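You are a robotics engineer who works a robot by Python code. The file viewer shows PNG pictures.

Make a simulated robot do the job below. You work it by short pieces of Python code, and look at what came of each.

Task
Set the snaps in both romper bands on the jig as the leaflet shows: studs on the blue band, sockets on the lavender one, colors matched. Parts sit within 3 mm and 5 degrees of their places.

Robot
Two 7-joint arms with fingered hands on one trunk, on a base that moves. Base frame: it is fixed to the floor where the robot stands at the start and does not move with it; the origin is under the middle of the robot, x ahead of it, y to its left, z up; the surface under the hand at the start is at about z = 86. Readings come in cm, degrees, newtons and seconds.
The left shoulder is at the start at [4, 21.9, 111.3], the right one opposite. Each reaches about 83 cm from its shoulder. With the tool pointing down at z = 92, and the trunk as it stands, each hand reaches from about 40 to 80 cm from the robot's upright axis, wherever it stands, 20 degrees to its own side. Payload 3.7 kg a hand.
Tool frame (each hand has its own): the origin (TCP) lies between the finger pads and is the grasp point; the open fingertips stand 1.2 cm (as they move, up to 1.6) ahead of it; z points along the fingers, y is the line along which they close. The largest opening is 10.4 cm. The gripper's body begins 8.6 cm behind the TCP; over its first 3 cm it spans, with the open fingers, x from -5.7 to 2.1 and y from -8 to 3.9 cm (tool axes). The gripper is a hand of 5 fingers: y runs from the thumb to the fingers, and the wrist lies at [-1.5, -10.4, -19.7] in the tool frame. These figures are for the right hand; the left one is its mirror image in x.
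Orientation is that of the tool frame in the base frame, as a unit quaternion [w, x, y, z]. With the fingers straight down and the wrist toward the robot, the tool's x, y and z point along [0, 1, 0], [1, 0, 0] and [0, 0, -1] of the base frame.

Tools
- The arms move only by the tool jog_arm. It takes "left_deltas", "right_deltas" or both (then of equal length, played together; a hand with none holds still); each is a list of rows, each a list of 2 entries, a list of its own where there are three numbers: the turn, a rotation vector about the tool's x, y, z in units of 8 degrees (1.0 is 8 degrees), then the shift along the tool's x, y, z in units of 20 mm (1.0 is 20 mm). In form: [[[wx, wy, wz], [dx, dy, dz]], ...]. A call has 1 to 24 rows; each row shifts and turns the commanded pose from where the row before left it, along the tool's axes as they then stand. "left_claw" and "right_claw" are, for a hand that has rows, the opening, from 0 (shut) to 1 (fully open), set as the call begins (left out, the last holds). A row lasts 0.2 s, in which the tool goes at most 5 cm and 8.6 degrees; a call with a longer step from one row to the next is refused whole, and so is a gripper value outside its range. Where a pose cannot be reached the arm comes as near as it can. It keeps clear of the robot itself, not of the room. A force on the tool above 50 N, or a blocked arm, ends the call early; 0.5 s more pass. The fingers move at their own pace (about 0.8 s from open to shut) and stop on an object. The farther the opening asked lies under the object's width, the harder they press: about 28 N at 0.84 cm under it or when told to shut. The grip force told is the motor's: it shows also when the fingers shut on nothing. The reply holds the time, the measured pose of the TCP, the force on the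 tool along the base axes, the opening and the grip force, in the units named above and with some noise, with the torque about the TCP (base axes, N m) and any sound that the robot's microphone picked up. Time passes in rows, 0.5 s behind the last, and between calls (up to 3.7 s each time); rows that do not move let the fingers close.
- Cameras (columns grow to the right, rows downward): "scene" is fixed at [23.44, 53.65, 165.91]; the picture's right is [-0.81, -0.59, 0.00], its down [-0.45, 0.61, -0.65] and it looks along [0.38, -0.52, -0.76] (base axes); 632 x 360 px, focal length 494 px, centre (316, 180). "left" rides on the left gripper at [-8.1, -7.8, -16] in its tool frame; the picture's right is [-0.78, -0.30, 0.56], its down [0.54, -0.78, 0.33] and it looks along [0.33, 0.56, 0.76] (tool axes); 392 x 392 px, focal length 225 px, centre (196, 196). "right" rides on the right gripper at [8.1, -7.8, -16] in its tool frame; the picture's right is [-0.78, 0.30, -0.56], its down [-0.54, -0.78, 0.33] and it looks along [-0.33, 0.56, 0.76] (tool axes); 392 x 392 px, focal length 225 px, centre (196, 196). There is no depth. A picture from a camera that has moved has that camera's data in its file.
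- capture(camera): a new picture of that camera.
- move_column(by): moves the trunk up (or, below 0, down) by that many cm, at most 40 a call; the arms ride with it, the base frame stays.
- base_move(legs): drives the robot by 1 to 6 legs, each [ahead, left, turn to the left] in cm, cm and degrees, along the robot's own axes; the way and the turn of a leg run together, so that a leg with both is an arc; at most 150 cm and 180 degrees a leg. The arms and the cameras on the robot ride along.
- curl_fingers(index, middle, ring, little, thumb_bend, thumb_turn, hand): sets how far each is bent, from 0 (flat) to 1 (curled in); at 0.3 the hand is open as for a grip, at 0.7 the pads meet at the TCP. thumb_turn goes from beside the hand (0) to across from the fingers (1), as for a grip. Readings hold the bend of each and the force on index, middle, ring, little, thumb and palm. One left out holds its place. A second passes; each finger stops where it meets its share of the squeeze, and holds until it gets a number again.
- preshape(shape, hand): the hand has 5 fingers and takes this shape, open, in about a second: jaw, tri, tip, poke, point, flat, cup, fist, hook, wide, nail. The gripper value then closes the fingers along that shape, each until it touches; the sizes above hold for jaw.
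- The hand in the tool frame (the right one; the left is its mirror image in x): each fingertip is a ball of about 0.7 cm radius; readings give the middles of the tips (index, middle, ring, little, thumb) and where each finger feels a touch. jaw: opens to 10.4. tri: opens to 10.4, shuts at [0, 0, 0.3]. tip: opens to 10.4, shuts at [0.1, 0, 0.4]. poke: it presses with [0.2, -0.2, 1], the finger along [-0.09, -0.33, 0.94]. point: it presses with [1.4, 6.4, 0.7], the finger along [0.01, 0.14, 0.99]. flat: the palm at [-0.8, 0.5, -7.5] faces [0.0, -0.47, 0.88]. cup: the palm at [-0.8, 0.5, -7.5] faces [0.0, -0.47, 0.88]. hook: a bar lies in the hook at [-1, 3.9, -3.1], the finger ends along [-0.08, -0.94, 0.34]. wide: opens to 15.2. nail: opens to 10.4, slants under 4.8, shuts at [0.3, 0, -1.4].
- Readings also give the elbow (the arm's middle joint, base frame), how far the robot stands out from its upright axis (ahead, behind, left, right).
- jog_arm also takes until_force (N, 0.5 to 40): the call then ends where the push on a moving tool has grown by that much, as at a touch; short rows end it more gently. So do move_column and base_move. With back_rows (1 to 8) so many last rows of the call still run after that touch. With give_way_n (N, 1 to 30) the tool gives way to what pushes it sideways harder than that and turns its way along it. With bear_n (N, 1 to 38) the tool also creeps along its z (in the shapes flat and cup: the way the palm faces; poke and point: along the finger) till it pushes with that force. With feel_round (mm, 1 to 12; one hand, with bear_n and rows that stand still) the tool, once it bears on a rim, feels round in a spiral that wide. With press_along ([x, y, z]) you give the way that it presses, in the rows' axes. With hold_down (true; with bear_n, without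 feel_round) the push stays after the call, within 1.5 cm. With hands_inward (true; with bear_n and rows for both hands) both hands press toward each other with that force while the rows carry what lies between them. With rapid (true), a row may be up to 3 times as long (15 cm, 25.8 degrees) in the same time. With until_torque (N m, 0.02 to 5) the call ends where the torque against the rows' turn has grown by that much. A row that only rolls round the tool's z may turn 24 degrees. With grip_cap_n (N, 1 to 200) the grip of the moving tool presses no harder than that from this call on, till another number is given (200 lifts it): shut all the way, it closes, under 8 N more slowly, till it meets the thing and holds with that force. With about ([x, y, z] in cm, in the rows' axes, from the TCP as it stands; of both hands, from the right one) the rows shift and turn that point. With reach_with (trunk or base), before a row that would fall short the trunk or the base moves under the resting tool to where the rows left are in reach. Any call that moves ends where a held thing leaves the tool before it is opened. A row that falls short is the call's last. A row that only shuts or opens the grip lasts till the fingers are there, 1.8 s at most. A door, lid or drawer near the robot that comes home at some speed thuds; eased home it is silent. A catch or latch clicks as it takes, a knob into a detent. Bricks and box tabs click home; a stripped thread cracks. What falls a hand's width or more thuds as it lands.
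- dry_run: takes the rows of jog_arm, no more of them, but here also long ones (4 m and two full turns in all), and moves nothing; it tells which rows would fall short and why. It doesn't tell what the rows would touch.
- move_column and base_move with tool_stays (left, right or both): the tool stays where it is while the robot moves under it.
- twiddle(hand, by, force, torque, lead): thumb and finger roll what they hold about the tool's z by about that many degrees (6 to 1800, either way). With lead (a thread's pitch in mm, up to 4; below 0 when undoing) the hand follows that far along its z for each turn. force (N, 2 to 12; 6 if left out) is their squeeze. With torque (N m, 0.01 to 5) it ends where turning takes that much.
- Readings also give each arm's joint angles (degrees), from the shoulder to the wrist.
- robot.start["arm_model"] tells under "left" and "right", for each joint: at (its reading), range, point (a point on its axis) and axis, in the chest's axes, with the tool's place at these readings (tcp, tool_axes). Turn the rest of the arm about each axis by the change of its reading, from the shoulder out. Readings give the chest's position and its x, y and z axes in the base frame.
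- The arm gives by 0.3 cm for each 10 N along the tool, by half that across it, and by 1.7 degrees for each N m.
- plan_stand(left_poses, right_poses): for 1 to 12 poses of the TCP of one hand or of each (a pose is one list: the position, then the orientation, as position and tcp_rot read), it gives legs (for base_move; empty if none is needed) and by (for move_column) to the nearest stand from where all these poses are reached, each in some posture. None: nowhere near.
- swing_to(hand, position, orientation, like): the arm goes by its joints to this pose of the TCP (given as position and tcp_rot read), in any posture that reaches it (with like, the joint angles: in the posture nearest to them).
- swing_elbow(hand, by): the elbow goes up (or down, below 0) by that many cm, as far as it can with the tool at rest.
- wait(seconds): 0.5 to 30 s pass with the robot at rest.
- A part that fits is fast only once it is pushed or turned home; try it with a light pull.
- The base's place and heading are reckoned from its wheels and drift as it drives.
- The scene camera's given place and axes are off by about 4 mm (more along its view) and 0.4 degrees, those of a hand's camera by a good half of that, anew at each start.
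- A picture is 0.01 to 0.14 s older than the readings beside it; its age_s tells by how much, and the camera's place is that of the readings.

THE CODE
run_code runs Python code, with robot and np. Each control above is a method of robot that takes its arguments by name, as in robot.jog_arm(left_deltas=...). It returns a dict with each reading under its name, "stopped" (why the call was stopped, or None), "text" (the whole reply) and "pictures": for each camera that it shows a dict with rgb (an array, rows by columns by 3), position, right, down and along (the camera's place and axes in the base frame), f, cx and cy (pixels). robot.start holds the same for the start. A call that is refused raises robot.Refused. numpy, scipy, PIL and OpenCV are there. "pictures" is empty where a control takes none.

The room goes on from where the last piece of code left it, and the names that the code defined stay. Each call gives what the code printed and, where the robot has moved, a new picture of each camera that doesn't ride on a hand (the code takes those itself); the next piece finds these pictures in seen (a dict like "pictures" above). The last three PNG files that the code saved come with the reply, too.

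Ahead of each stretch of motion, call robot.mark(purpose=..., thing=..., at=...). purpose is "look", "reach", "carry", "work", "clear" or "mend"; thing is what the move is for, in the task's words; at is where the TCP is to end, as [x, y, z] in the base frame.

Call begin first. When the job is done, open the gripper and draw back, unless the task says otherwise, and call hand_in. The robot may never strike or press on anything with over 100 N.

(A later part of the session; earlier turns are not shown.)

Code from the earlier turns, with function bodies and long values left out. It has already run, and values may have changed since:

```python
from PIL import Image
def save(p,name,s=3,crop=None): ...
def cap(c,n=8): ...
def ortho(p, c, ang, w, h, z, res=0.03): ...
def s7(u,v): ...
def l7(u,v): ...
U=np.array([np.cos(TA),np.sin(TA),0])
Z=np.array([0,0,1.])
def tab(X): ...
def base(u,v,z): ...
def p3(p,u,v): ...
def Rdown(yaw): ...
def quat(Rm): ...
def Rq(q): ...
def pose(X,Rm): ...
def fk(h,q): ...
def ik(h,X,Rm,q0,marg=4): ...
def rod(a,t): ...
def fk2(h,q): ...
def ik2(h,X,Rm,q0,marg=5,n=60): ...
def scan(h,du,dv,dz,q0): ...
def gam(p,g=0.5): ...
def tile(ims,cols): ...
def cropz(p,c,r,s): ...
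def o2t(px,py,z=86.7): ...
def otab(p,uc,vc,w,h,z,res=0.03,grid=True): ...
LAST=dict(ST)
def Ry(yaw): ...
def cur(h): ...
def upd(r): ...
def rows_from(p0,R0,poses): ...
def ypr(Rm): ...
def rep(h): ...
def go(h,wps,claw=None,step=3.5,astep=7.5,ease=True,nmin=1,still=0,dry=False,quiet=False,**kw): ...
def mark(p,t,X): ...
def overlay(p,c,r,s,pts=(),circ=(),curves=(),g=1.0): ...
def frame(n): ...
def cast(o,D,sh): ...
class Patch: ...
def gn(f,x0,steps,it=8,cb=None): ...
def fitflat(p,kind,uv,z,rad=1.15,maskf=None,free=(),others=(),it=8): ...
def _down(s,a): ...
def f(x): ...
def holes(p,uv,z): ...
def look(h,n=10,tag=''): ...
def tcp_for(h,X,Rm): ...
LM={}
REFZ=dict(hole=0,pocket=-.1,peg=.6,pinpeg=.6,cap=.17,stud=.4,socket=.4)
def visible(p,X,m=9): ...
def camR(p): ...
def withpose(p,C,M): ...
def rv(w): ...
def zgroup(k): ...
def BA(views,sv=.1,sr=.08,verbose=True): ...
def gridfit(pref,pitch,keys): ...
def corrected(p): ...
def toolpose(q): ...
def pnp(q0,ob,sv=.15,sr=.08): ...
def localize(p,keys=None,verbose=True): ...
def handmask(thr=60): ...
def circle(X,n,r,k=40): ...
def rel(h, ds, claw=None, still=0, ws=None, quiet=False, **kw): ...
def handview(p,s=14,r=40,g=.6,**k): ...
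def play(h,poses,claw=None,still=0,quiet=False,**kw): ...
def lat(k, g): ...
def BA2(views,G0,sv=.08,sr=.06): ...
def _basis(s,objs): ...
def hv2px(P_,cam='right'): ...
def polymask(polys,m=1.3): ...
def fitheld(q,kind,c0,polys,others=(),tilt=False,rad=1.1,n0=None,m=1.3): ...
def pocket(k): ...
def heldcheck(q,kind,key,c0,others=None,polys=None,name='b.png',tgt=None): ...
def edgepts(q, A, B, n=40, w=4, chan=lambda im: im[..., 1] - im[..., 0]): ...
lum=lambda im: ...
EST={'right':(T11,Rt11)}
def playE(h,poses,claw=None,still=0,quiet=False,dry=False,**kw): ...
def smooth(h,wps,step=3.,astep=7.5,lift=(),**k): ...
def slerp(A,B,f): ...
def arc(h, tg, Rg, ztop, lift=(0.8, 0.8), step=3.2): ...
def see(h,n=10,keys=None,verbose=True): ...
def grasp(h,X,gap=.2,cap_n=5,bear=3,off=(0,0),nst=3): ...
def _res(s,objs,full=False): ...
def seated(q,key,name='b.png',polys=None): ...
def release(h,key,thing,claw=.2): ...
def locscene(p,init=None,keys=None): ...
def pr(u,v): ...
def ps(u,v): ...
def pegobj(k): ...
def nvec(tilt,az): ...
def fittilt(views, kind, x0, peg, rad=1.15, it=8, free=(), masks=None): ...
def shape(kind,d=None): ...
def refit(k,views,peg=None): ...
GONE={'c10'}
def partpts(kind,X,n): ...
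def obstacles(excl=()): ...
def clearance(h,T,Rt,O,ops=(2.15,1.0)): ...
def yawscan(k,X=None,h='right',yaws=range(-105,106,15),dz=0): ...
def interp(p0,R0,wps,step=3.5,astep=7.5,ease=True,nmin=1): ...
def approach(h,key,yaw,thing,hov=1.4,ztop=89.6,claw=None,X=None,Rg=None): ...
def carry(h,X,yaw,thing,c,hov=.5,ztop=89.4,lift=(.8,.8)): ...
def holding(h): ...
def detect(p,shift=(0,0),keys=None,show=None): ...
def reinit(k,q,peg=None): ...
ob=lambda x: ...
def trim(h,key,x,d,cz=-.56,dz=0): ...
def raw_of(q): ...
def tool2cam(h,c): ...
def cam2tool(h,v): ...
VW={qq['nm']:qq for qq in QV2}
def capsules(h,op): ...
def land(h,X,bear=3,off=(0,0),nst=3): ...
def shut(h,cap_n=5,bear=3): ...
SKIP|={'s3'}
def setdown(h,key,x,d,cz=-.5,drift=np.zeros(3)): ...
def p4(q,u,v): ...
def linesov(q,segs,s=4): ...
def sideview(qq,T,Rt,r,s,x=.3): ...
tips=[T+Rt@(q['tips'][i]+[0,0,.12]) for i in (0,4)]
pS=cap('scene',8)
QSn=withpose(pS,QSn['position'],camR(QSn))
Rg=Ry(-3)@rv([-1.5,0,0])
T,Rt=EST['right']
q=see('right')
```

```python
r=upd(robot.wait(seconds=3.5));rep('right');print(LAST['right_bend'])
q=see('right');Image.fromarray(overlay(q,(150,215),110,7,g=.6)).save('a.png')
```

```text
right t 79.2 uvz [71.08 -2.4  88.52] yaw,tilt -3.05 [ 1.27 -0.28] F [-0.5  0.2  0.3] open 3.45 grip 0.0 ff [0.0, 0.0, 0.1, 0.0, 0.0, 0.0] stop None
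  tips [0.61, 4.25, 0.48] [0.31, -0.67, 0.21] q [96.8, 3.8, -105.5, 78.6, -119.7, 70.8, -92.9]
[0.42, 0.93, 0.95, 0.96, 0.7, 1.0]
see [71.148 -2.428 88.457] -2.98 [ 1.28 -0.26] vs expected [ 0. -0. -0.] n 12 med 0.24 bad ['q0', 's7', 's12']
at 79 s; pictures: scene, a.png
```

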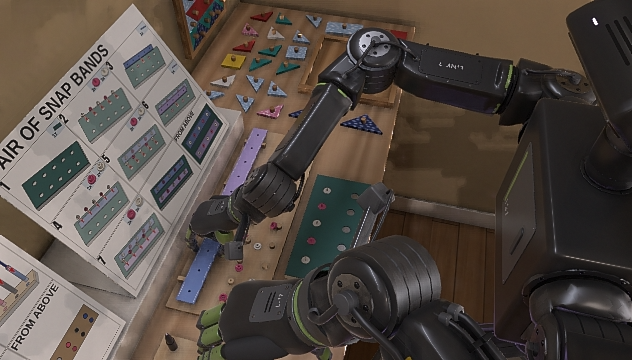

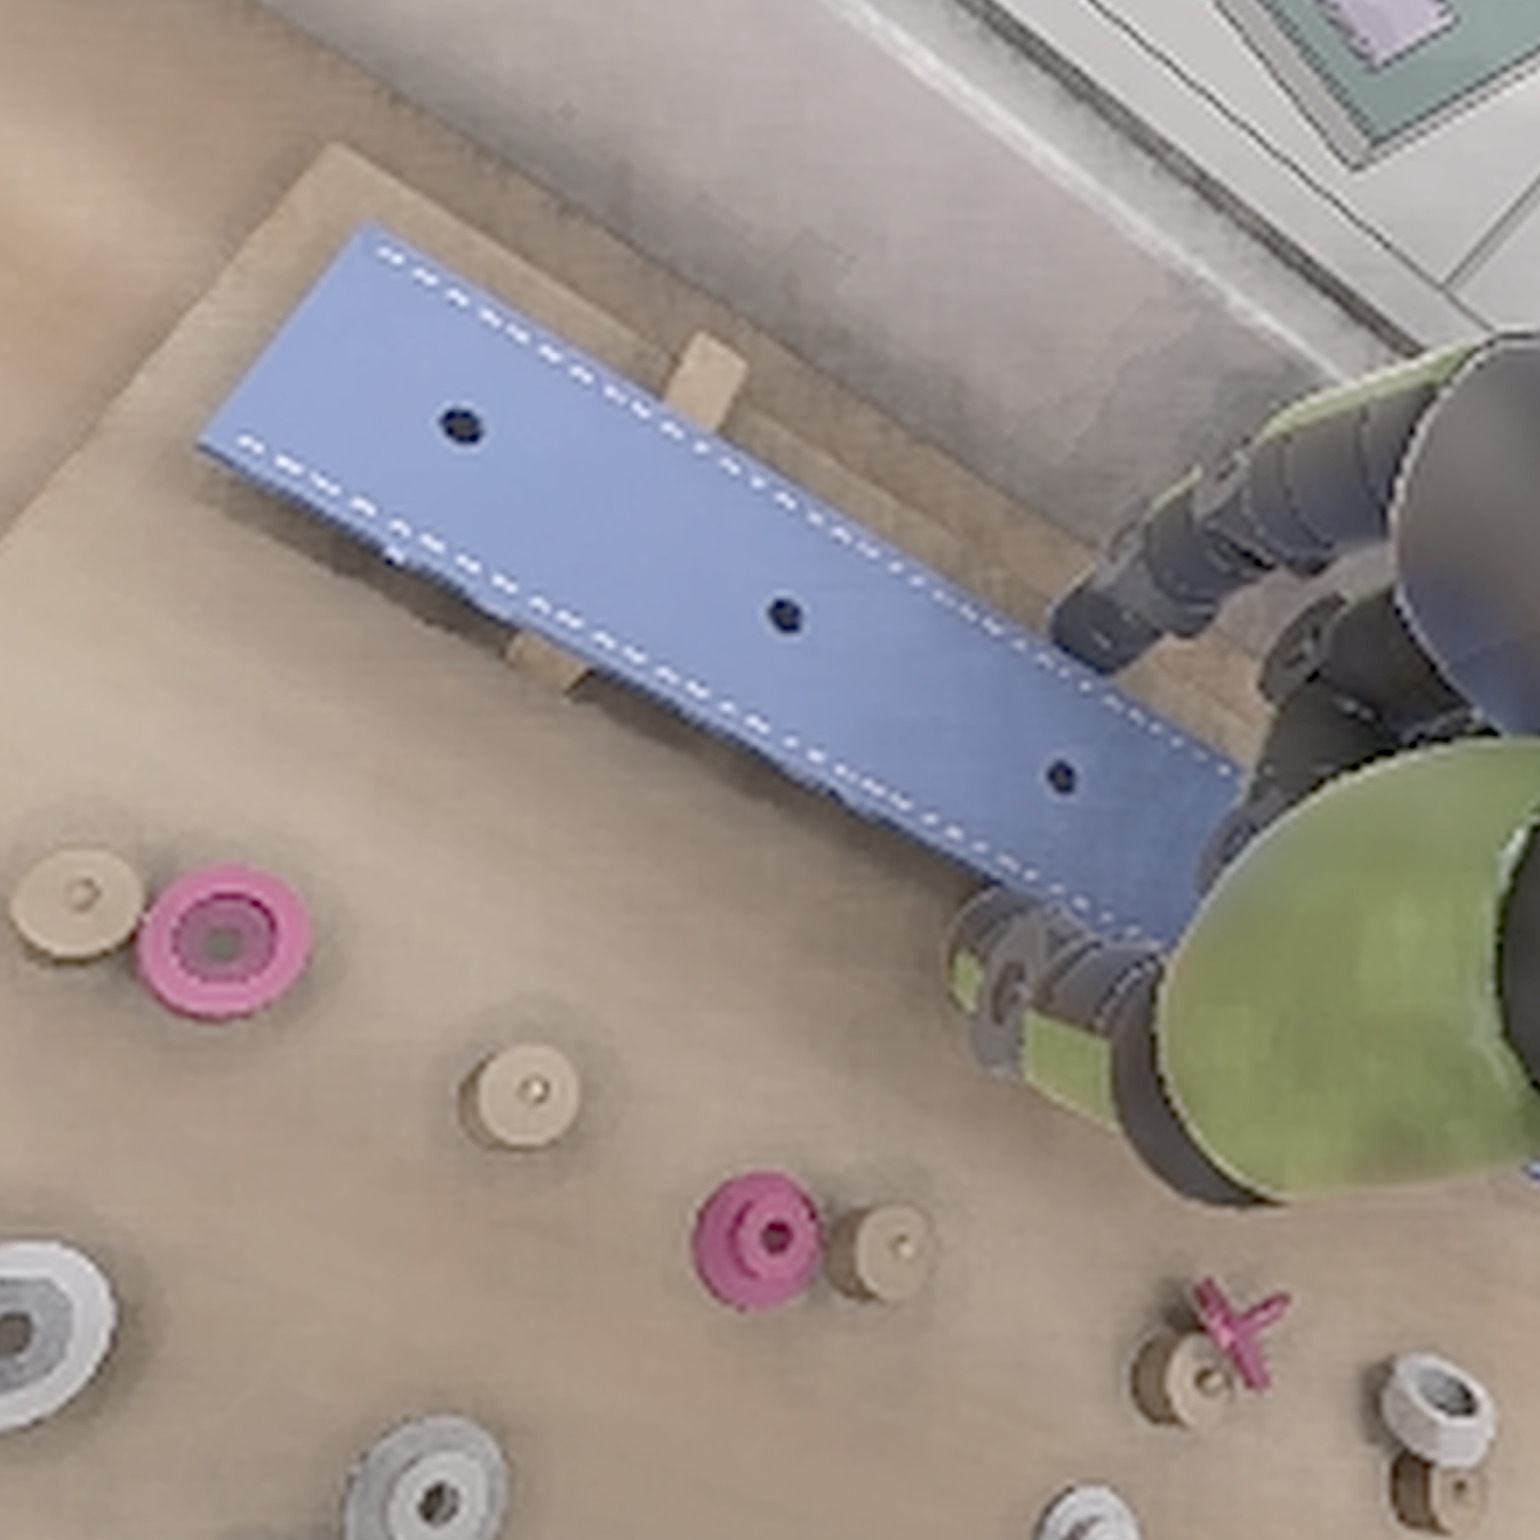

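```python
r=upd(robot.wait(seconds=2.0));rep('right');print(LAST['right_bend'])
q=see('right');Image.fromarray(overlay(q,(150,215),110,7,g=.6)).save('a.png')
```

```text
right t 81.2 uvz [71.08 -2.4  88.52] yaw,tilt -3.05 [ 1.27 -0.28] F [-0.   0.4  0.3] open 3.45 grip 0.0 ff [0.0, 0.1, 0.0, 0.1, 0.0, 0.0] stop None
  tips [0.61, 4.25, 0.48] [0.31, -0.67, 0.21] q [96.8, 3.8, -105.5, 78.6, -119.7, 70.8, -92.9]
[0.42, 0.93, 0.95, 0.96, 0.7, 1.0]
see [71.147 -2.428 88.459] -2.98 [ 1.28 -0.26] vs expected [-0. -0.  0.] n 12 med 0.25 bad ['q0', 's7', 's12']
at 81 s; pictures: scene, a.png
```

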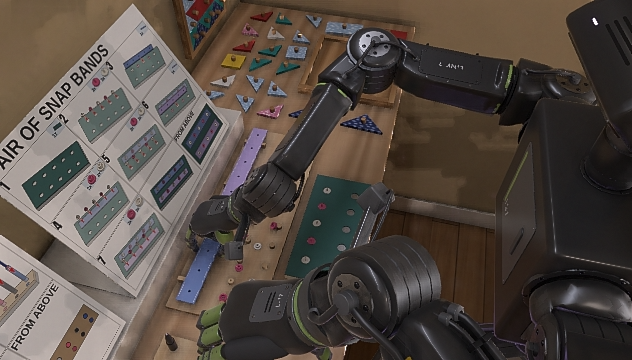

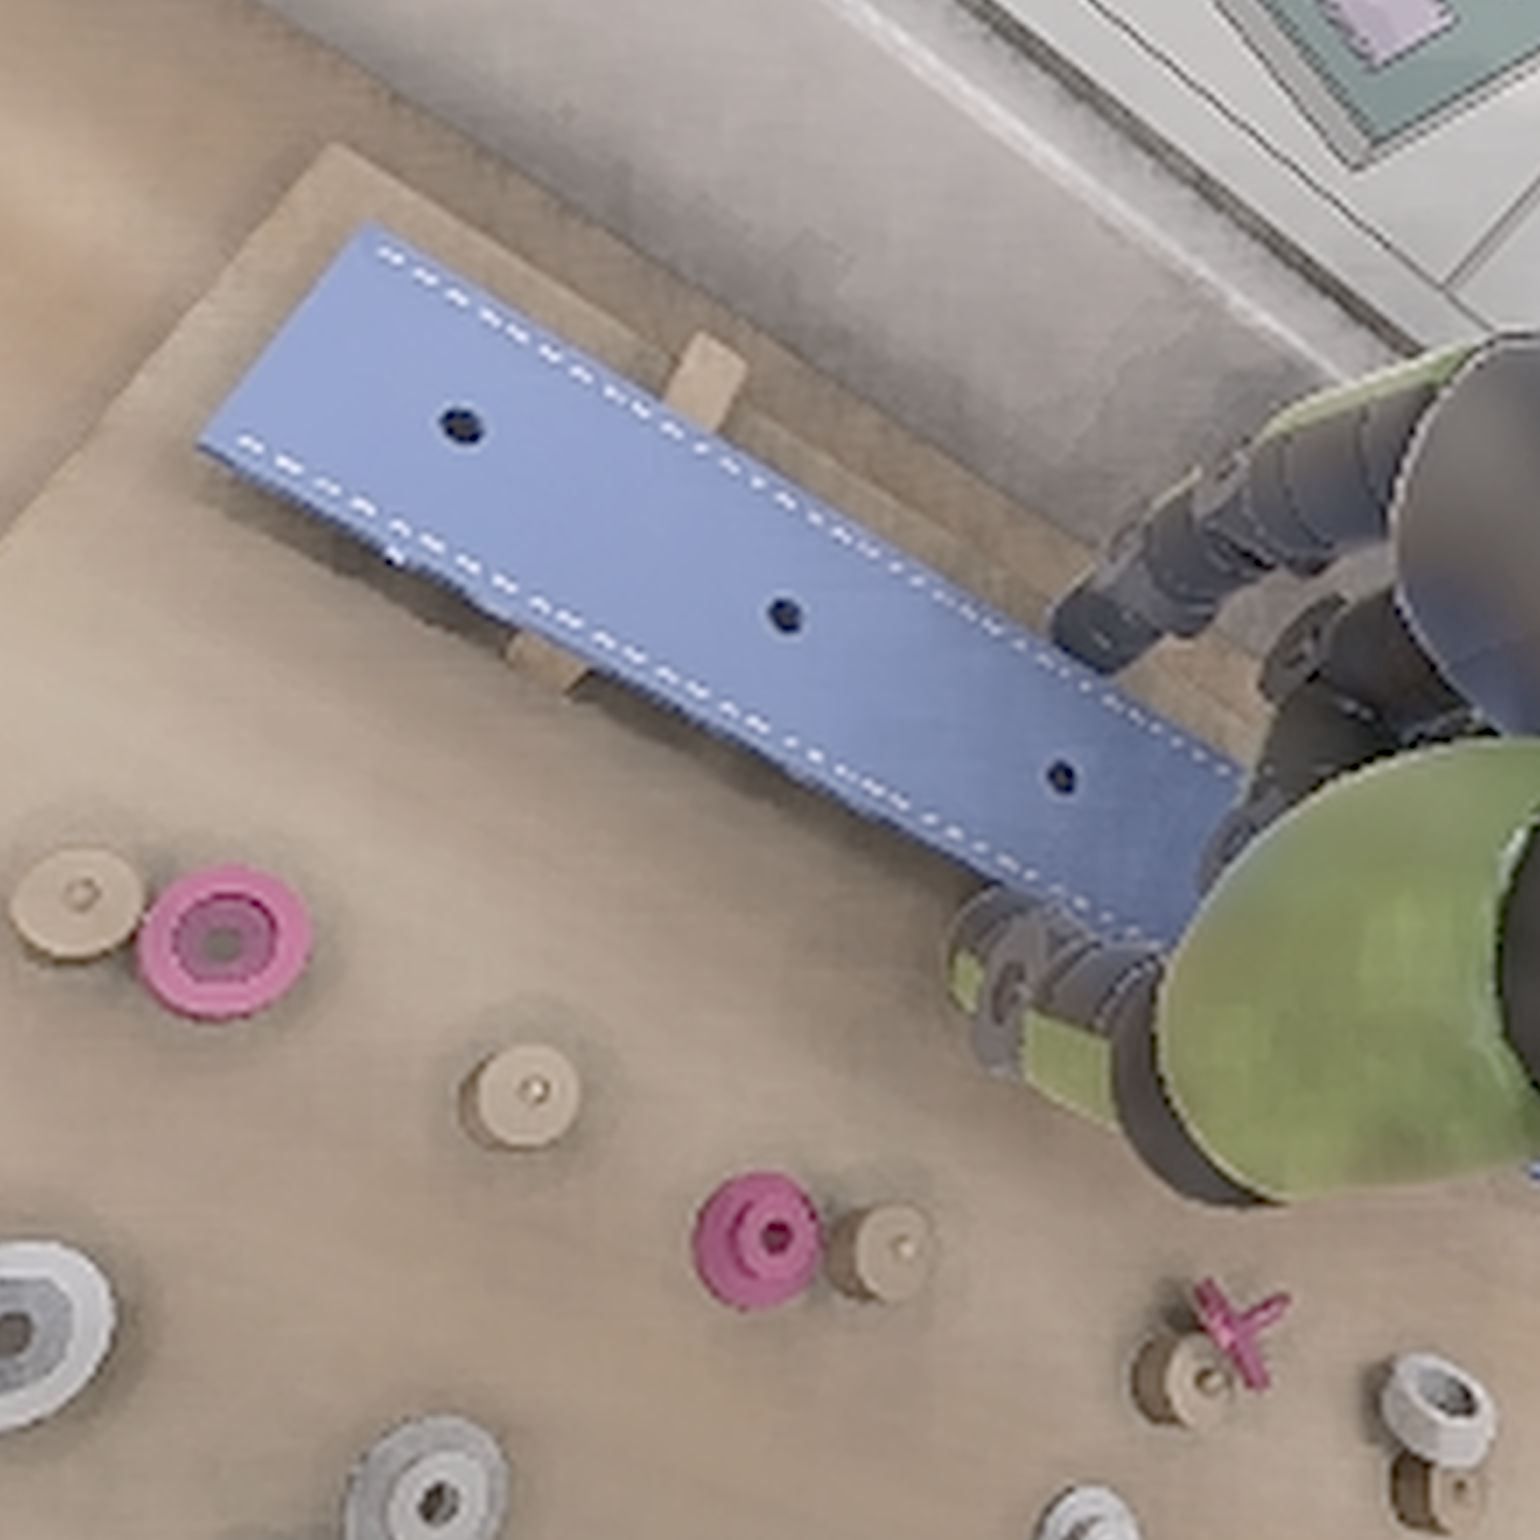

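```python
r=upd(robot.curl_fingers(index=.48,thumb_bend=.73,hand='right'));rep('right');print(LAST['right_bend'])
q=see('right');Image.fromarray(overlay(q,(150,215),110,7,g=.6)).save('a.png')
```

```text
right t 82.2 uvz [71.08 -2.4  88.52] yaw,tilt -3.05 [ 1.27 -0.28] F [-0.4 -0.9 -0.1] open 3.16 grip 1.1 ff [1.3, 0.1, 0.0, 0.1, 1.3, 0.0] stop None
  tips [0.65, 4.17, 0.45] [0.24, -0.48, 0.07] q [96.8, 3.8, -105.5, 78.6, -119.7, 70.8, -92.9]
  >> right_touch: [[0.46, 3.57, 0.54], -, -, -, [0.21, 0.13, 0.24]]
[0.43, 0.93, 0.95, 0.96, 0.71, 1.0]
see [71.147 -2.428 88.456] -2.98 [ 1.29 -0.26] vs expected [-0. -0. -0.] n 12 med 0.27 bad ['q0', 's7', 's12']
at 82 s; pictures: scene, a.png
```

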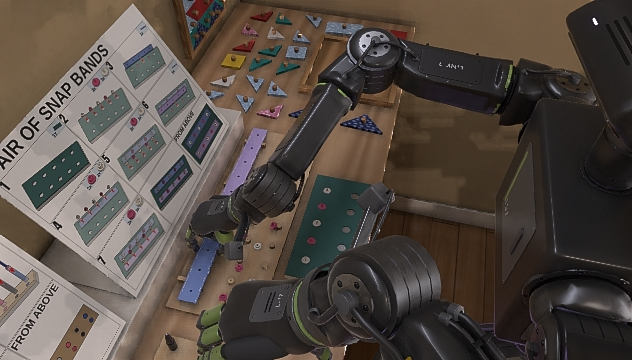

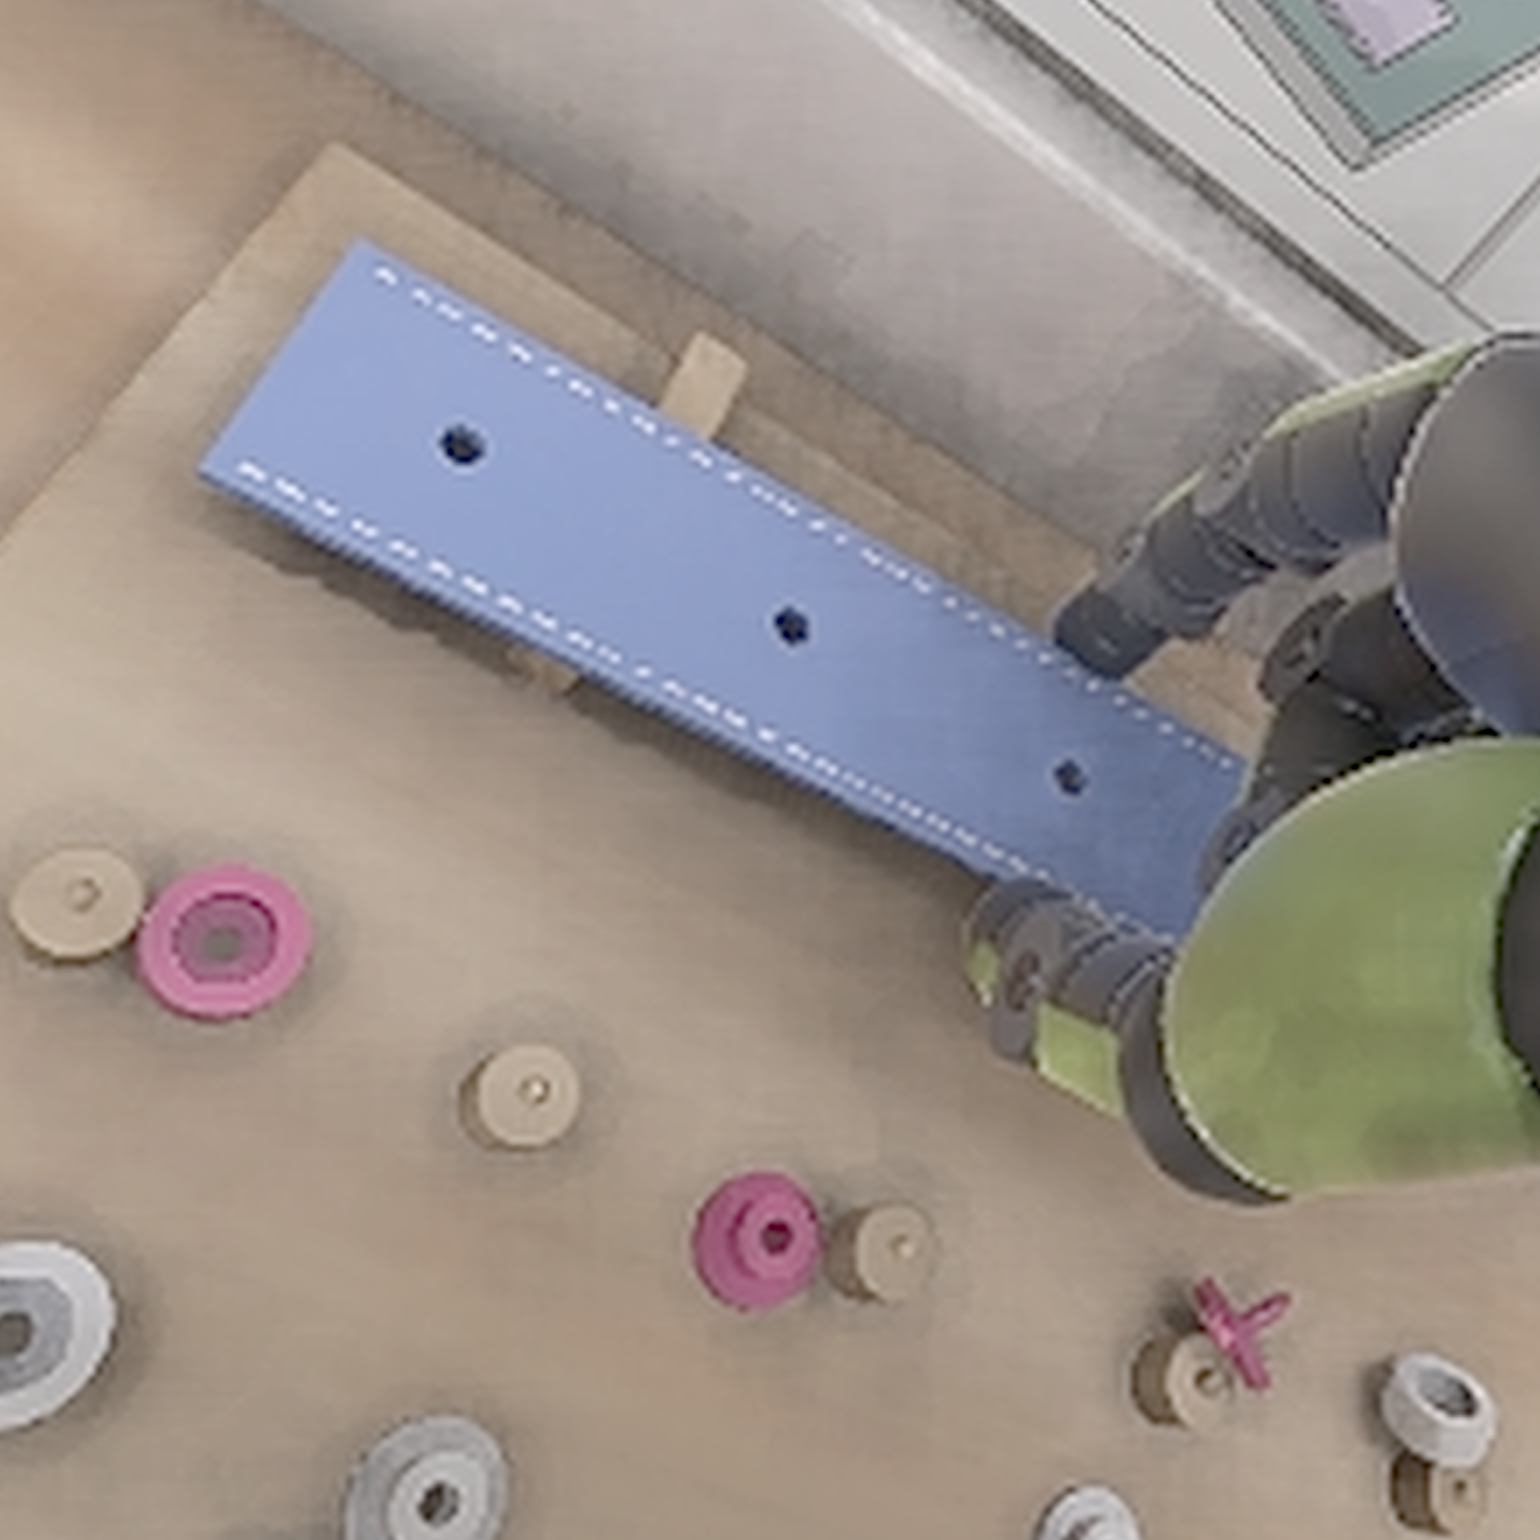

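```python
mark('carry','blue band',base(53.5,-13.6,89))
T,Rt=EST['right']
playE('right',[(T,Rt)]*3+[(T+Z*z-U*z*.3,Rt) for z in(.15,.45,.8,1.0)],still=1)
q=see('right');Image.fromarray(overlay(q,(150,215),110,7,g=.6)).save('a.png')
```

```text
right t 84.1 uvz [71.02 -2.28 89.54] yaw,tilt -3.05 [ 1.2  -0.18] F [ 0.3  0.3 -0.4] open 3.15 grip 1.3 ff [1.2, 0.0, 0.0, 0.1, 1.1, 0.1] stop None
  tips [0.65, 4.17, 0.45] [0.24, -0.48, 0.07] q [97.8, 4.0, -104.9, 79.3, -118.9, 71.7, -93.1]
  >> right_touch: [[0.57, 3.64, 0.52], -, -, -, [0.24, 0.23, 0.35]]
  >> right joints allow a turn about the tool's z of: [60.0, -50.0]
see [70.919 -2.365 89.493] -3.0 [ 1.29 -0.12] vs expected [0.07 0.06 0.04] n 14 med 0.16 bad []
at 84 s; pictures: scene, a.png
```

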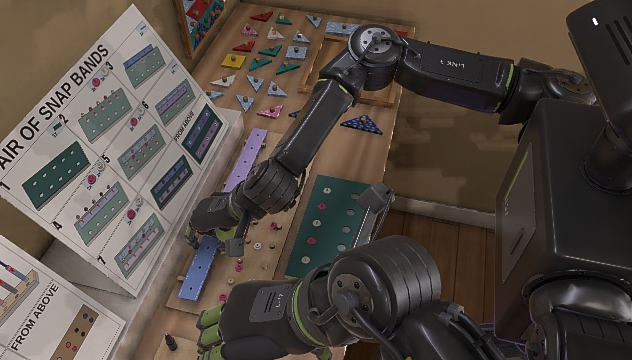

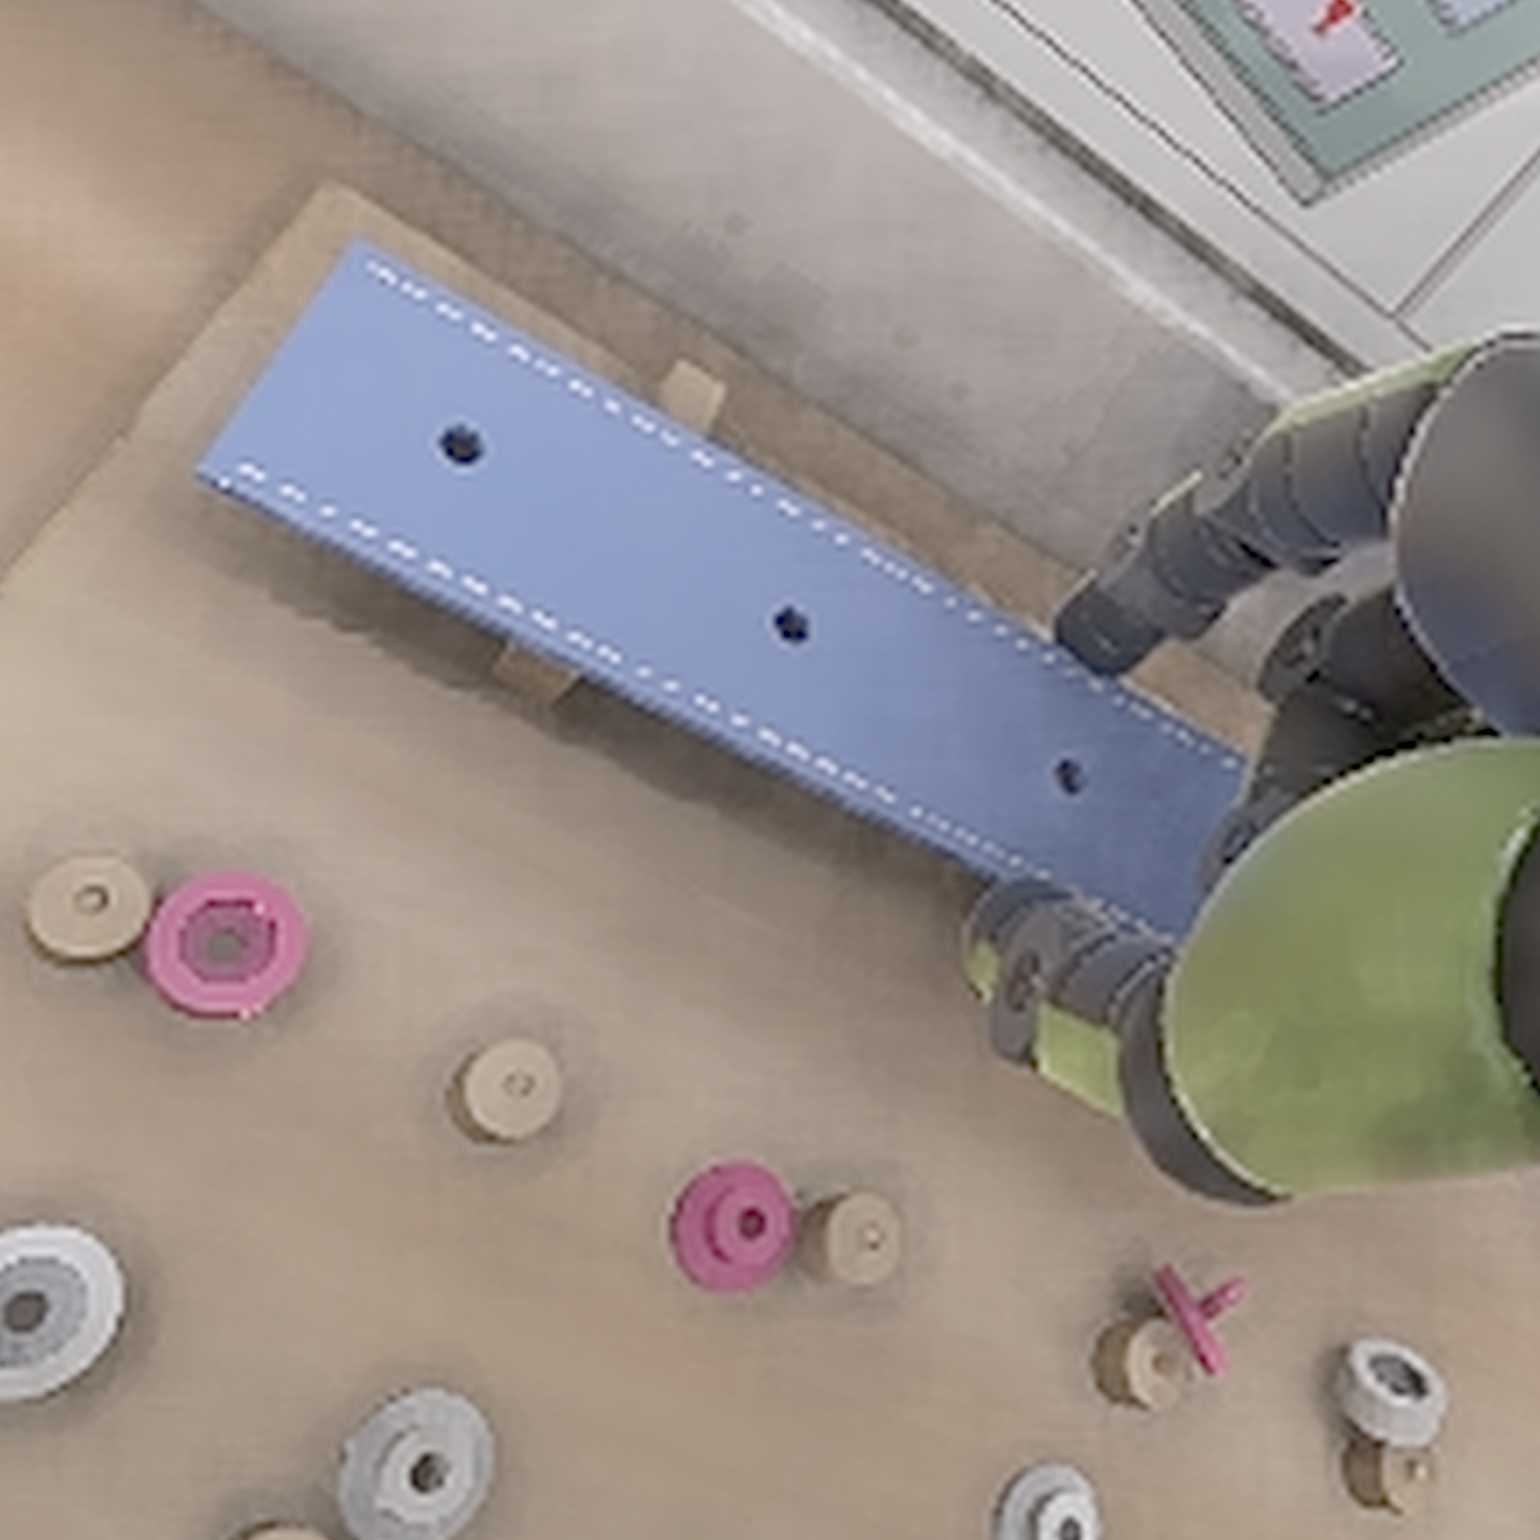

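```python
import inspect
qb=see('right',n=12)
rep('right')
ps=cap('scene',10)
save(qb,'a.png',3)
save(ps,'b.png',2)
pl=cap('left',8);save(pl,'c.png',2)
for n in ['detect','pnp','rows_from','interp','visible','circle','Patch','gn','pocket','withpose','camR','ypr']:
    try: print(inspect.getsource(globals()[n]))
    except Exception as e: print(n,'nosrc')
print(LM);print(SKIP,GONE,REFZ)
```

```text
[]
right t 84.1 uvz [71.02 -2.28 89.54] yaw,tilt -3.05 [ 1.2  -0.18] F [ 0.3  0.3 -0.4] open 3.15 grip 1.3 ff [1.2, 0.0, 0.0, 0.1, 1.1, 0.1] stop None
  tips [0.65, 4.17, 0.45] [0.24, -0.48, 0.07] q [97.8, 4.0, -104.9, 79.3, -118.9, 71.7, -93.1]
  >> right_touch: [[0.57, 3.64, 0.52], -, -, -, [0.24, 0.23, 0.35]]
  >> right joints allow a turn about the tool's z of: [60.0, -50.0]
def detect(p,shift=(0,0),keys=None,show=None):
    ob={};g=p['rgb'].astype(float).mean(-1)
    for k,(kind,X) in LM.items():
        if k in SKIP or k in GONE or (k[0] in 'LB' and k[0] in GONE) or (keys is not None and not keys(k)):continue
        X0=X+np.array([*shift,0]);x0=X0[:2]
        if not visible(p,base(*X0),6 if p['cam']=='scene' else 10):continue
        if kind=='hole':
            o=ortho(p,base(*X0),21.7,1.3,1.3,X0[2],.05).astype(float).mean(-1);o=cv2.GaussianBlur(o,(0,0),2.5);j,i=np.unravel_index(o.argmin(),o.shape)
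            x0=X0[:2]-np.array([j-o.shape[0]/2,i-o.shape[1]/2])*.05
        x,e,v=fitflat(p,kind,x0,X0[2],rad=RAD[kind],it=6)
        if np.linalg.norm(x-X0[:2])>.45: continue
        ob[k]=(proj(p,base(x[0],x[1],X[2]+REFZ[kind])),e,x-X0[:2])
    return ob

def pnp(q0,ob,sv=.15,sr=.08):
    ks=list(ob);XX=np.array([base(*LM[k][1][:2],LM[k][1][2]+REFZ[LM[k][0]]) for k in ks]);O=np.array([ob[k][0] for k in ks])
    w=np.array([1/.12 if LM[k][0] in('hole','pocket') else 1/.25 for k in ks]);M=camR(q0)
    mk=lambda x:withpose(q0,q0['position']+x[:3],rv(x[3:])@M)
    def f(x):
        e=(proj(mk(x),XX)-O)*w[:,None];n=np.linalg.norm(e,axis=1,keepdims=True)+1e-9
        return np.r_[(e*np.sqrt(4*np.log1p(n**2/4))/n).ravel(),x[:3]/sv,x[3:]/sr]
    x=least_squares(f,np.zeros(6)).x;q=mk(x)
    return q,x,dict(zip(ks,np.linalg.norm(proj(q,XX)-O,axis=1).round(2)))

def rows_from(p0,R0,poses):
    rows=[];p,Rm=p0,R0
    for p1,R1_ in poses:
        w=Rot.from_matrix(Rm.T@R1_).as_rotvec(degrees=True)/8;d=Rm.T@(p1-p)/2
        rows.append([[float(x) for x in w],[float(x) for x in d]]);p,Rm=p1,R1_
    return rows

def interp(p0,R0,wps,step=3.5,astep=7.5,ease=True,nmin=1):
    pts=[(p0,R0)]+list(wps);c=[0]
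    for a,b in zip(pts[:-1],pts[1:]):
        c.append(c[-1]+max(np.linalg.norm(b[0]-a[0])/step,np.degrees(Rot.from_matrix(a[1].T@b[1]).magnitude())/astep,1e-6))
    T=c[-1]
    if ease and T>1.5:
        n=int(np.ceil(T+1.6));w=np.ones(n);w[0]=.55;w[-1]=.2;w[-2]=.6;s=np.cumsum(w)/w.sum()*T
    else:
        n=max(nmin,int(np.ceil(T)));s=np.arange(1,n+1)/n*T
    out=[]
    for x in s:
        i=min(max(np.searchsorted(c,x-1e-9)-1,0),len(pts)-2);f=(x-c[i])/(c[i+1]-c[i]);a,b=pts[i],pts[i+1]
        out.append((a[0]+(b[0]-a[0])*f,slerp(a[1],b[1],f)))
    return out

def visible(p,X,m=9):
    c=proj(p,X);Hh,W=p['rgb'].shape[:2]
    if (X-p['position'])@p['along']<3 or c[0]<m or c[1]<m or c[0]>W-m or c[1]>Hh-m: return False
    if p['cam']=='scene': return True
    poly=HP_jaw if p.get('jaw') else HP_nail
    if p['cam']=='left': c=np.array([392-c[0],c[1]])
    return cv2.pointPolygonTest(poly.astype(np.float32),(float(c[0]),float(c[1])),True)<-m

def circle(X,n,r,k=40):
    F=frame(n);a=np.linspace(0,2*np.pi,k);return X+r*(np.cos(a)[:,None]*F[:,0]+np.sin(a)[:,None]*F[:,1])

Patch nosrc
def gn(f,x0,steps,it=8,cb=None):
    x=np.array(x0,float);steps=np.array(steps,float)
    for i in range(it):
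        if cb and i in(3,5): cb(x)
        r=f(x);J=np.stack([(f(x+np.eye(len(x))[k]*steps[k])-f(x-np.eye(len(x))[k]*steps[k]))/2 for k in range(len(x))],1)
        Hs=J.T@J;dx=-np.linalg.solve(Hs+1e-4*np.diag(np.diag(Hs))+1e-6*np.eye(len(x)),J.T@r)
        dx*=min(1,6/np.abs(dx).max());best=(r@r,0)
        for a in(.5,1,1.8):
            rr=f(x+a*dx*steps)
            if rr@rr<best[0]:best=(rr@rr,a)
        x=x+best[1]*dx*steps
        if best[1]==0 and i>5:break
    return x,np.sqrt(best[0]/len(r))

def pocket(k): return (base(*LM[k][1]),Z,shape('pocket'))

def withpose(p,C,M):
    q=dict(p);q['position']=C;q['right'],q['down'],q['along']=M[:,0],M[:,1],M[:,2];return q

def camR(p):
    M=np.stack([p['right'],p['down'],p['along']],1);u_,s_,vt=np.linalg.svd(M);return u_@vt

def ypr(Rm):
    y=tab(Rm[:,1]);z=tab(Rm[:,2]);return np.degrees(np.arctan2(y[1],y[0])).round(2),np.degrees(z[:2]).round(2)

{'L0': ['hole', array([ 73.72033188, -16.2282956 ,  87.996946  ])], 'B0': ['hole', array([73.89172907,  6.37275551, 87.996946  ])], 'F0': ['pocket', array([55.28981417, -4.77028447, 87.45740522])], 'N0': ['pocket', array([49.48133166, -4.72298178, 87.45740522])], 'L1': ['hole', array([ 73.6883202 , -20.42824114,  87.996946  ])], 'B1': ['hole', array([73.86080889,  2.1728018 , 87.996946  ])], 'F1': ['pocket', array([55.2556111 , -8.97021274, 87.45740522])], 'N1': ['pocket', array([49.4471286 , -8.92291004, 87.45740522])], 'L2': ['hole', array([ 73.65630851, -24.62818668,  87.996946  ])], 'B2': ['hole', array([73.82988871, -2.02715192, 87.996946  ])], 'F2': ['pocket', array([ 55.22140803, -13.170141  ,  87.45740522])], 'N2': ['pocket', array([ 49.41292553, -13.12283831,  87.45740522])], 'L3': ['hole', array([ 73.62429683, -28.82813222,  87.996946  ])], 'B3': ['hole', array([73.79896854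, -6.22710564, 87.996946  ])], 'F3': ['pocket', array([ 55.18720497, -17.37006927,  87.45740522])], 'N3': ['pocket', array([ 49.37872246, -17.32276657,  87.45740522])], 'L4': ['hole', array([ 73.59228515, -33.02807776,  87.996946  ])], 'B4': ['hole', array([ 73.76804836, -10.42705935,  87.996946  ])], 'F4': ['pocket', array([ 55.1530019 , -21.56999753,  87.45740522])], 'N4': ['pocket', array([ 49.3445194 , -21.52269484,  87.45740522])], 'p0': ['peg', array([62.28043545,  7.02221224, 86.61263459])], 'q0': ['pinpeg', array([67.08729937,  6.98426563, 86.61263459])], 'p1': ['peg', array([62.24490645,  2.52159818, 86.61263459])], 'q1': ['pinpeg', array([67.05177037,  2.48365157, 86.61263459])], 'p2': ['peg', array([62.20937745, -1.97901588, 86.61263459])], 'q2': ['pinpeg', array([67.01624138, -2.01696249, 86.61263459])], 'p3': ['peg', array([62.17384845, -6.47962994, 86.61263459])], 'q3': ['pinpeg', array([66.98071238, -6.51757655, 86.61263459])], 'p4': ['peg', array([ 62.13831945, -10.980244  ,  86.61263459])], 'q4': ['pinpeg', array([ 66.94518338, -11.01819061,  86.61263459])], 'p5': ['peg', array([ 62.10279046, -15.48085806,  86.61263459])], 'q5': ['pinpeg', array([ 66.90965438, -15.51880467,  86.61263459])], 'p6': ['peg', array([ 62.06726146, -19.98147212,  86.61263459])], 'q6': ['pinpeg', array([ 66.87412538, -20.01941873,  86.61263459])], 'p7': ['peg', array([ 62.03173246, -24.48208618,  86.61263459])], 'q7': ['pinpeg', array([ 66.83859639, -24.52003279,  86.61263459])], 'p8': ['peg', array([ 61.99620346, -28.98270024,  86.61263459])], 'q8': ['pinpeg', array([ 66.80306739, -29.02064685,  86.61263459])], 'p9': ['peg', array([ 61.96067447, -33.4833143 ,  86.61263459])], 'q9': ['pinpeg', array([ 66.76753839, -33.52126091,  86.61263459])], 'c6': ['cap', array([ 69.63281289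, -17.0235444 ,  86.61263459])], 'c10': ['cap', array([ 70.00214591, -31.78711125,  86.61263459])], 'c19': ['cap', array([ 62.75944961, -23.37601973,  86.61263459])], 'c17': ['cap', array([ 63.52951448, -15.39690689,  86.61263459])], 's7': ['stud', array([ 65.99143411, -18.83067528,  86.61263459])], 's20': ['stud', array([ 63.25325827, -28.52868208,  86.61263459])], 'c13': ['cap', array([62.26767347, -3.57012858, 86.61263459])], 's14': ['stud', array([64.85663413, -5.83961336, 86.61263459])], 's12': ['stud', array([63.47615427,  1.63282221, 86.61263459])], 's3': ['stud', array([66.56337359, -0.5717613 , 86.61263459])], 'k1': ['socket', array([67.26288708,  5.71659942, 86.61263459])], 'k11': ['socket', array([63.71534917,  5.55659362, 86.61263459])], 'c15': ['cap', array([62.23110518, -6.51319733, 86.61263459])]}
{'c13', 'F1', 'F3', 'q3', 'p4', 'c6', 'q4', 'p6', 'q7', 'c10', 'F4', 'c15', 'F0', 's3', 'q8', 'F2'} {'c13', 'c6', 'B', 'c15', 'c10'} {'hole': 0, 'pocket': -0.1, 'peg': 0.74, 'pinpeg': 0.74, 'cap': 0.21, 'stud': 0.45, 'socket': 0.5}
at 84 s; pictures: a.png, b.png, c.png
```

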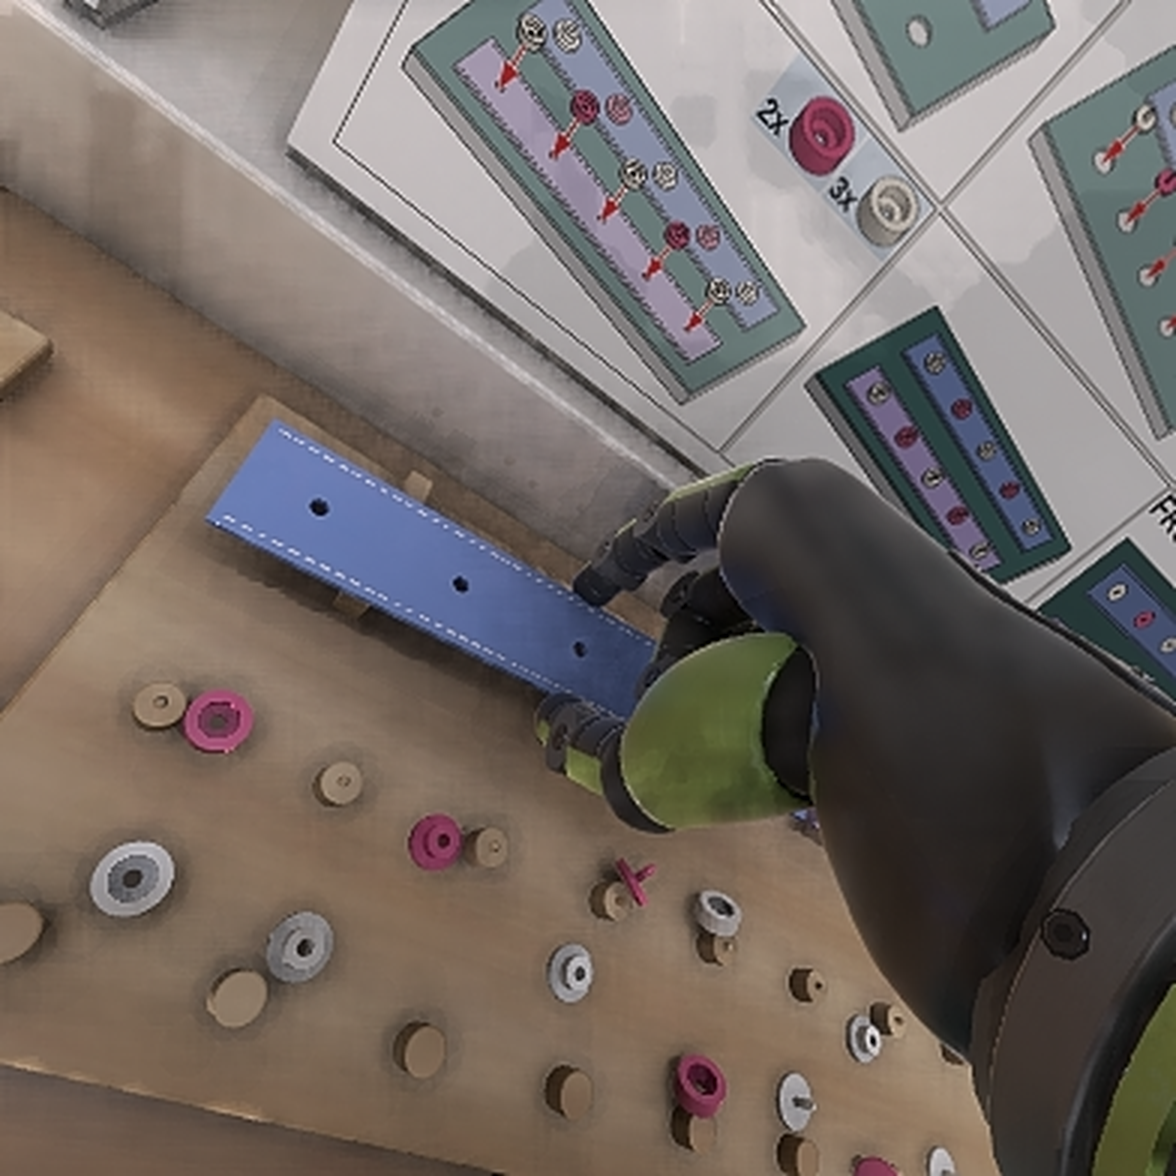

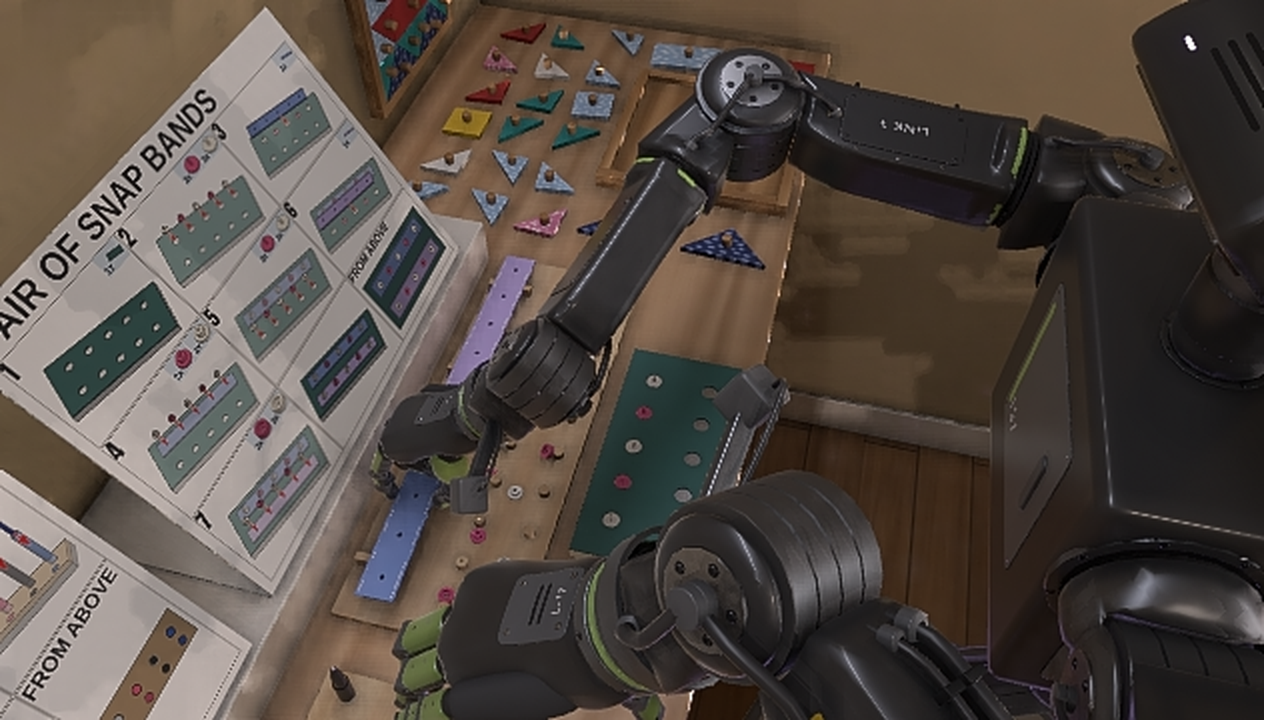

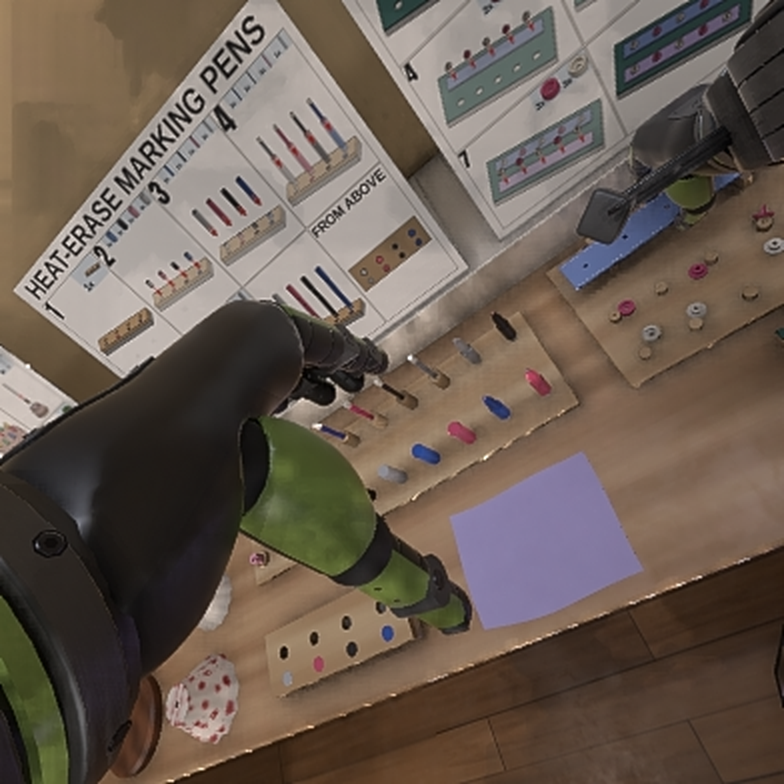

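```python
save(tile([cropz(qb,(100,165),45,8),cropz(qb,(185,215),45,8),cropz(qb,(268,272),20,18)],3),'a.png',1)
print(tab(EST['right'][0]),ypr(EST['right'][1]), list(qb['ob']))
print([k for k in VW], type(QSn))
```

```text
[70.91843648 -2.36471673 89.49478605] (np.float64(-2.99), array([ 1.29, -0.12])) ['q0', 'p1', 'q1', 'p2', 'q2', 'p3', 'q5', 'q6', 'c17', 's7', 's14', 's12', 'k1', 'k11']
['R0', 'L0', 'L1', 'R1', 'R2', 'R3', 'R4', 'R9', 'c6', 'F2', 'c15', 'F0', 'c13'] <class 'dict'>
at 84 s; pictures: none, as the robot has not moved
```

```python
im=tile([cropz(qb,(100,165),45,8),cropz(qb,(185,215),45,8),cropz(qb,(268,272),20,18),cropz(ps,(200,270),40,9)],2)
save((255*(im/255.)**.7).astype(np.uint8),'a.png',1)
```

```text
at 84 s; pictures: a.png
```

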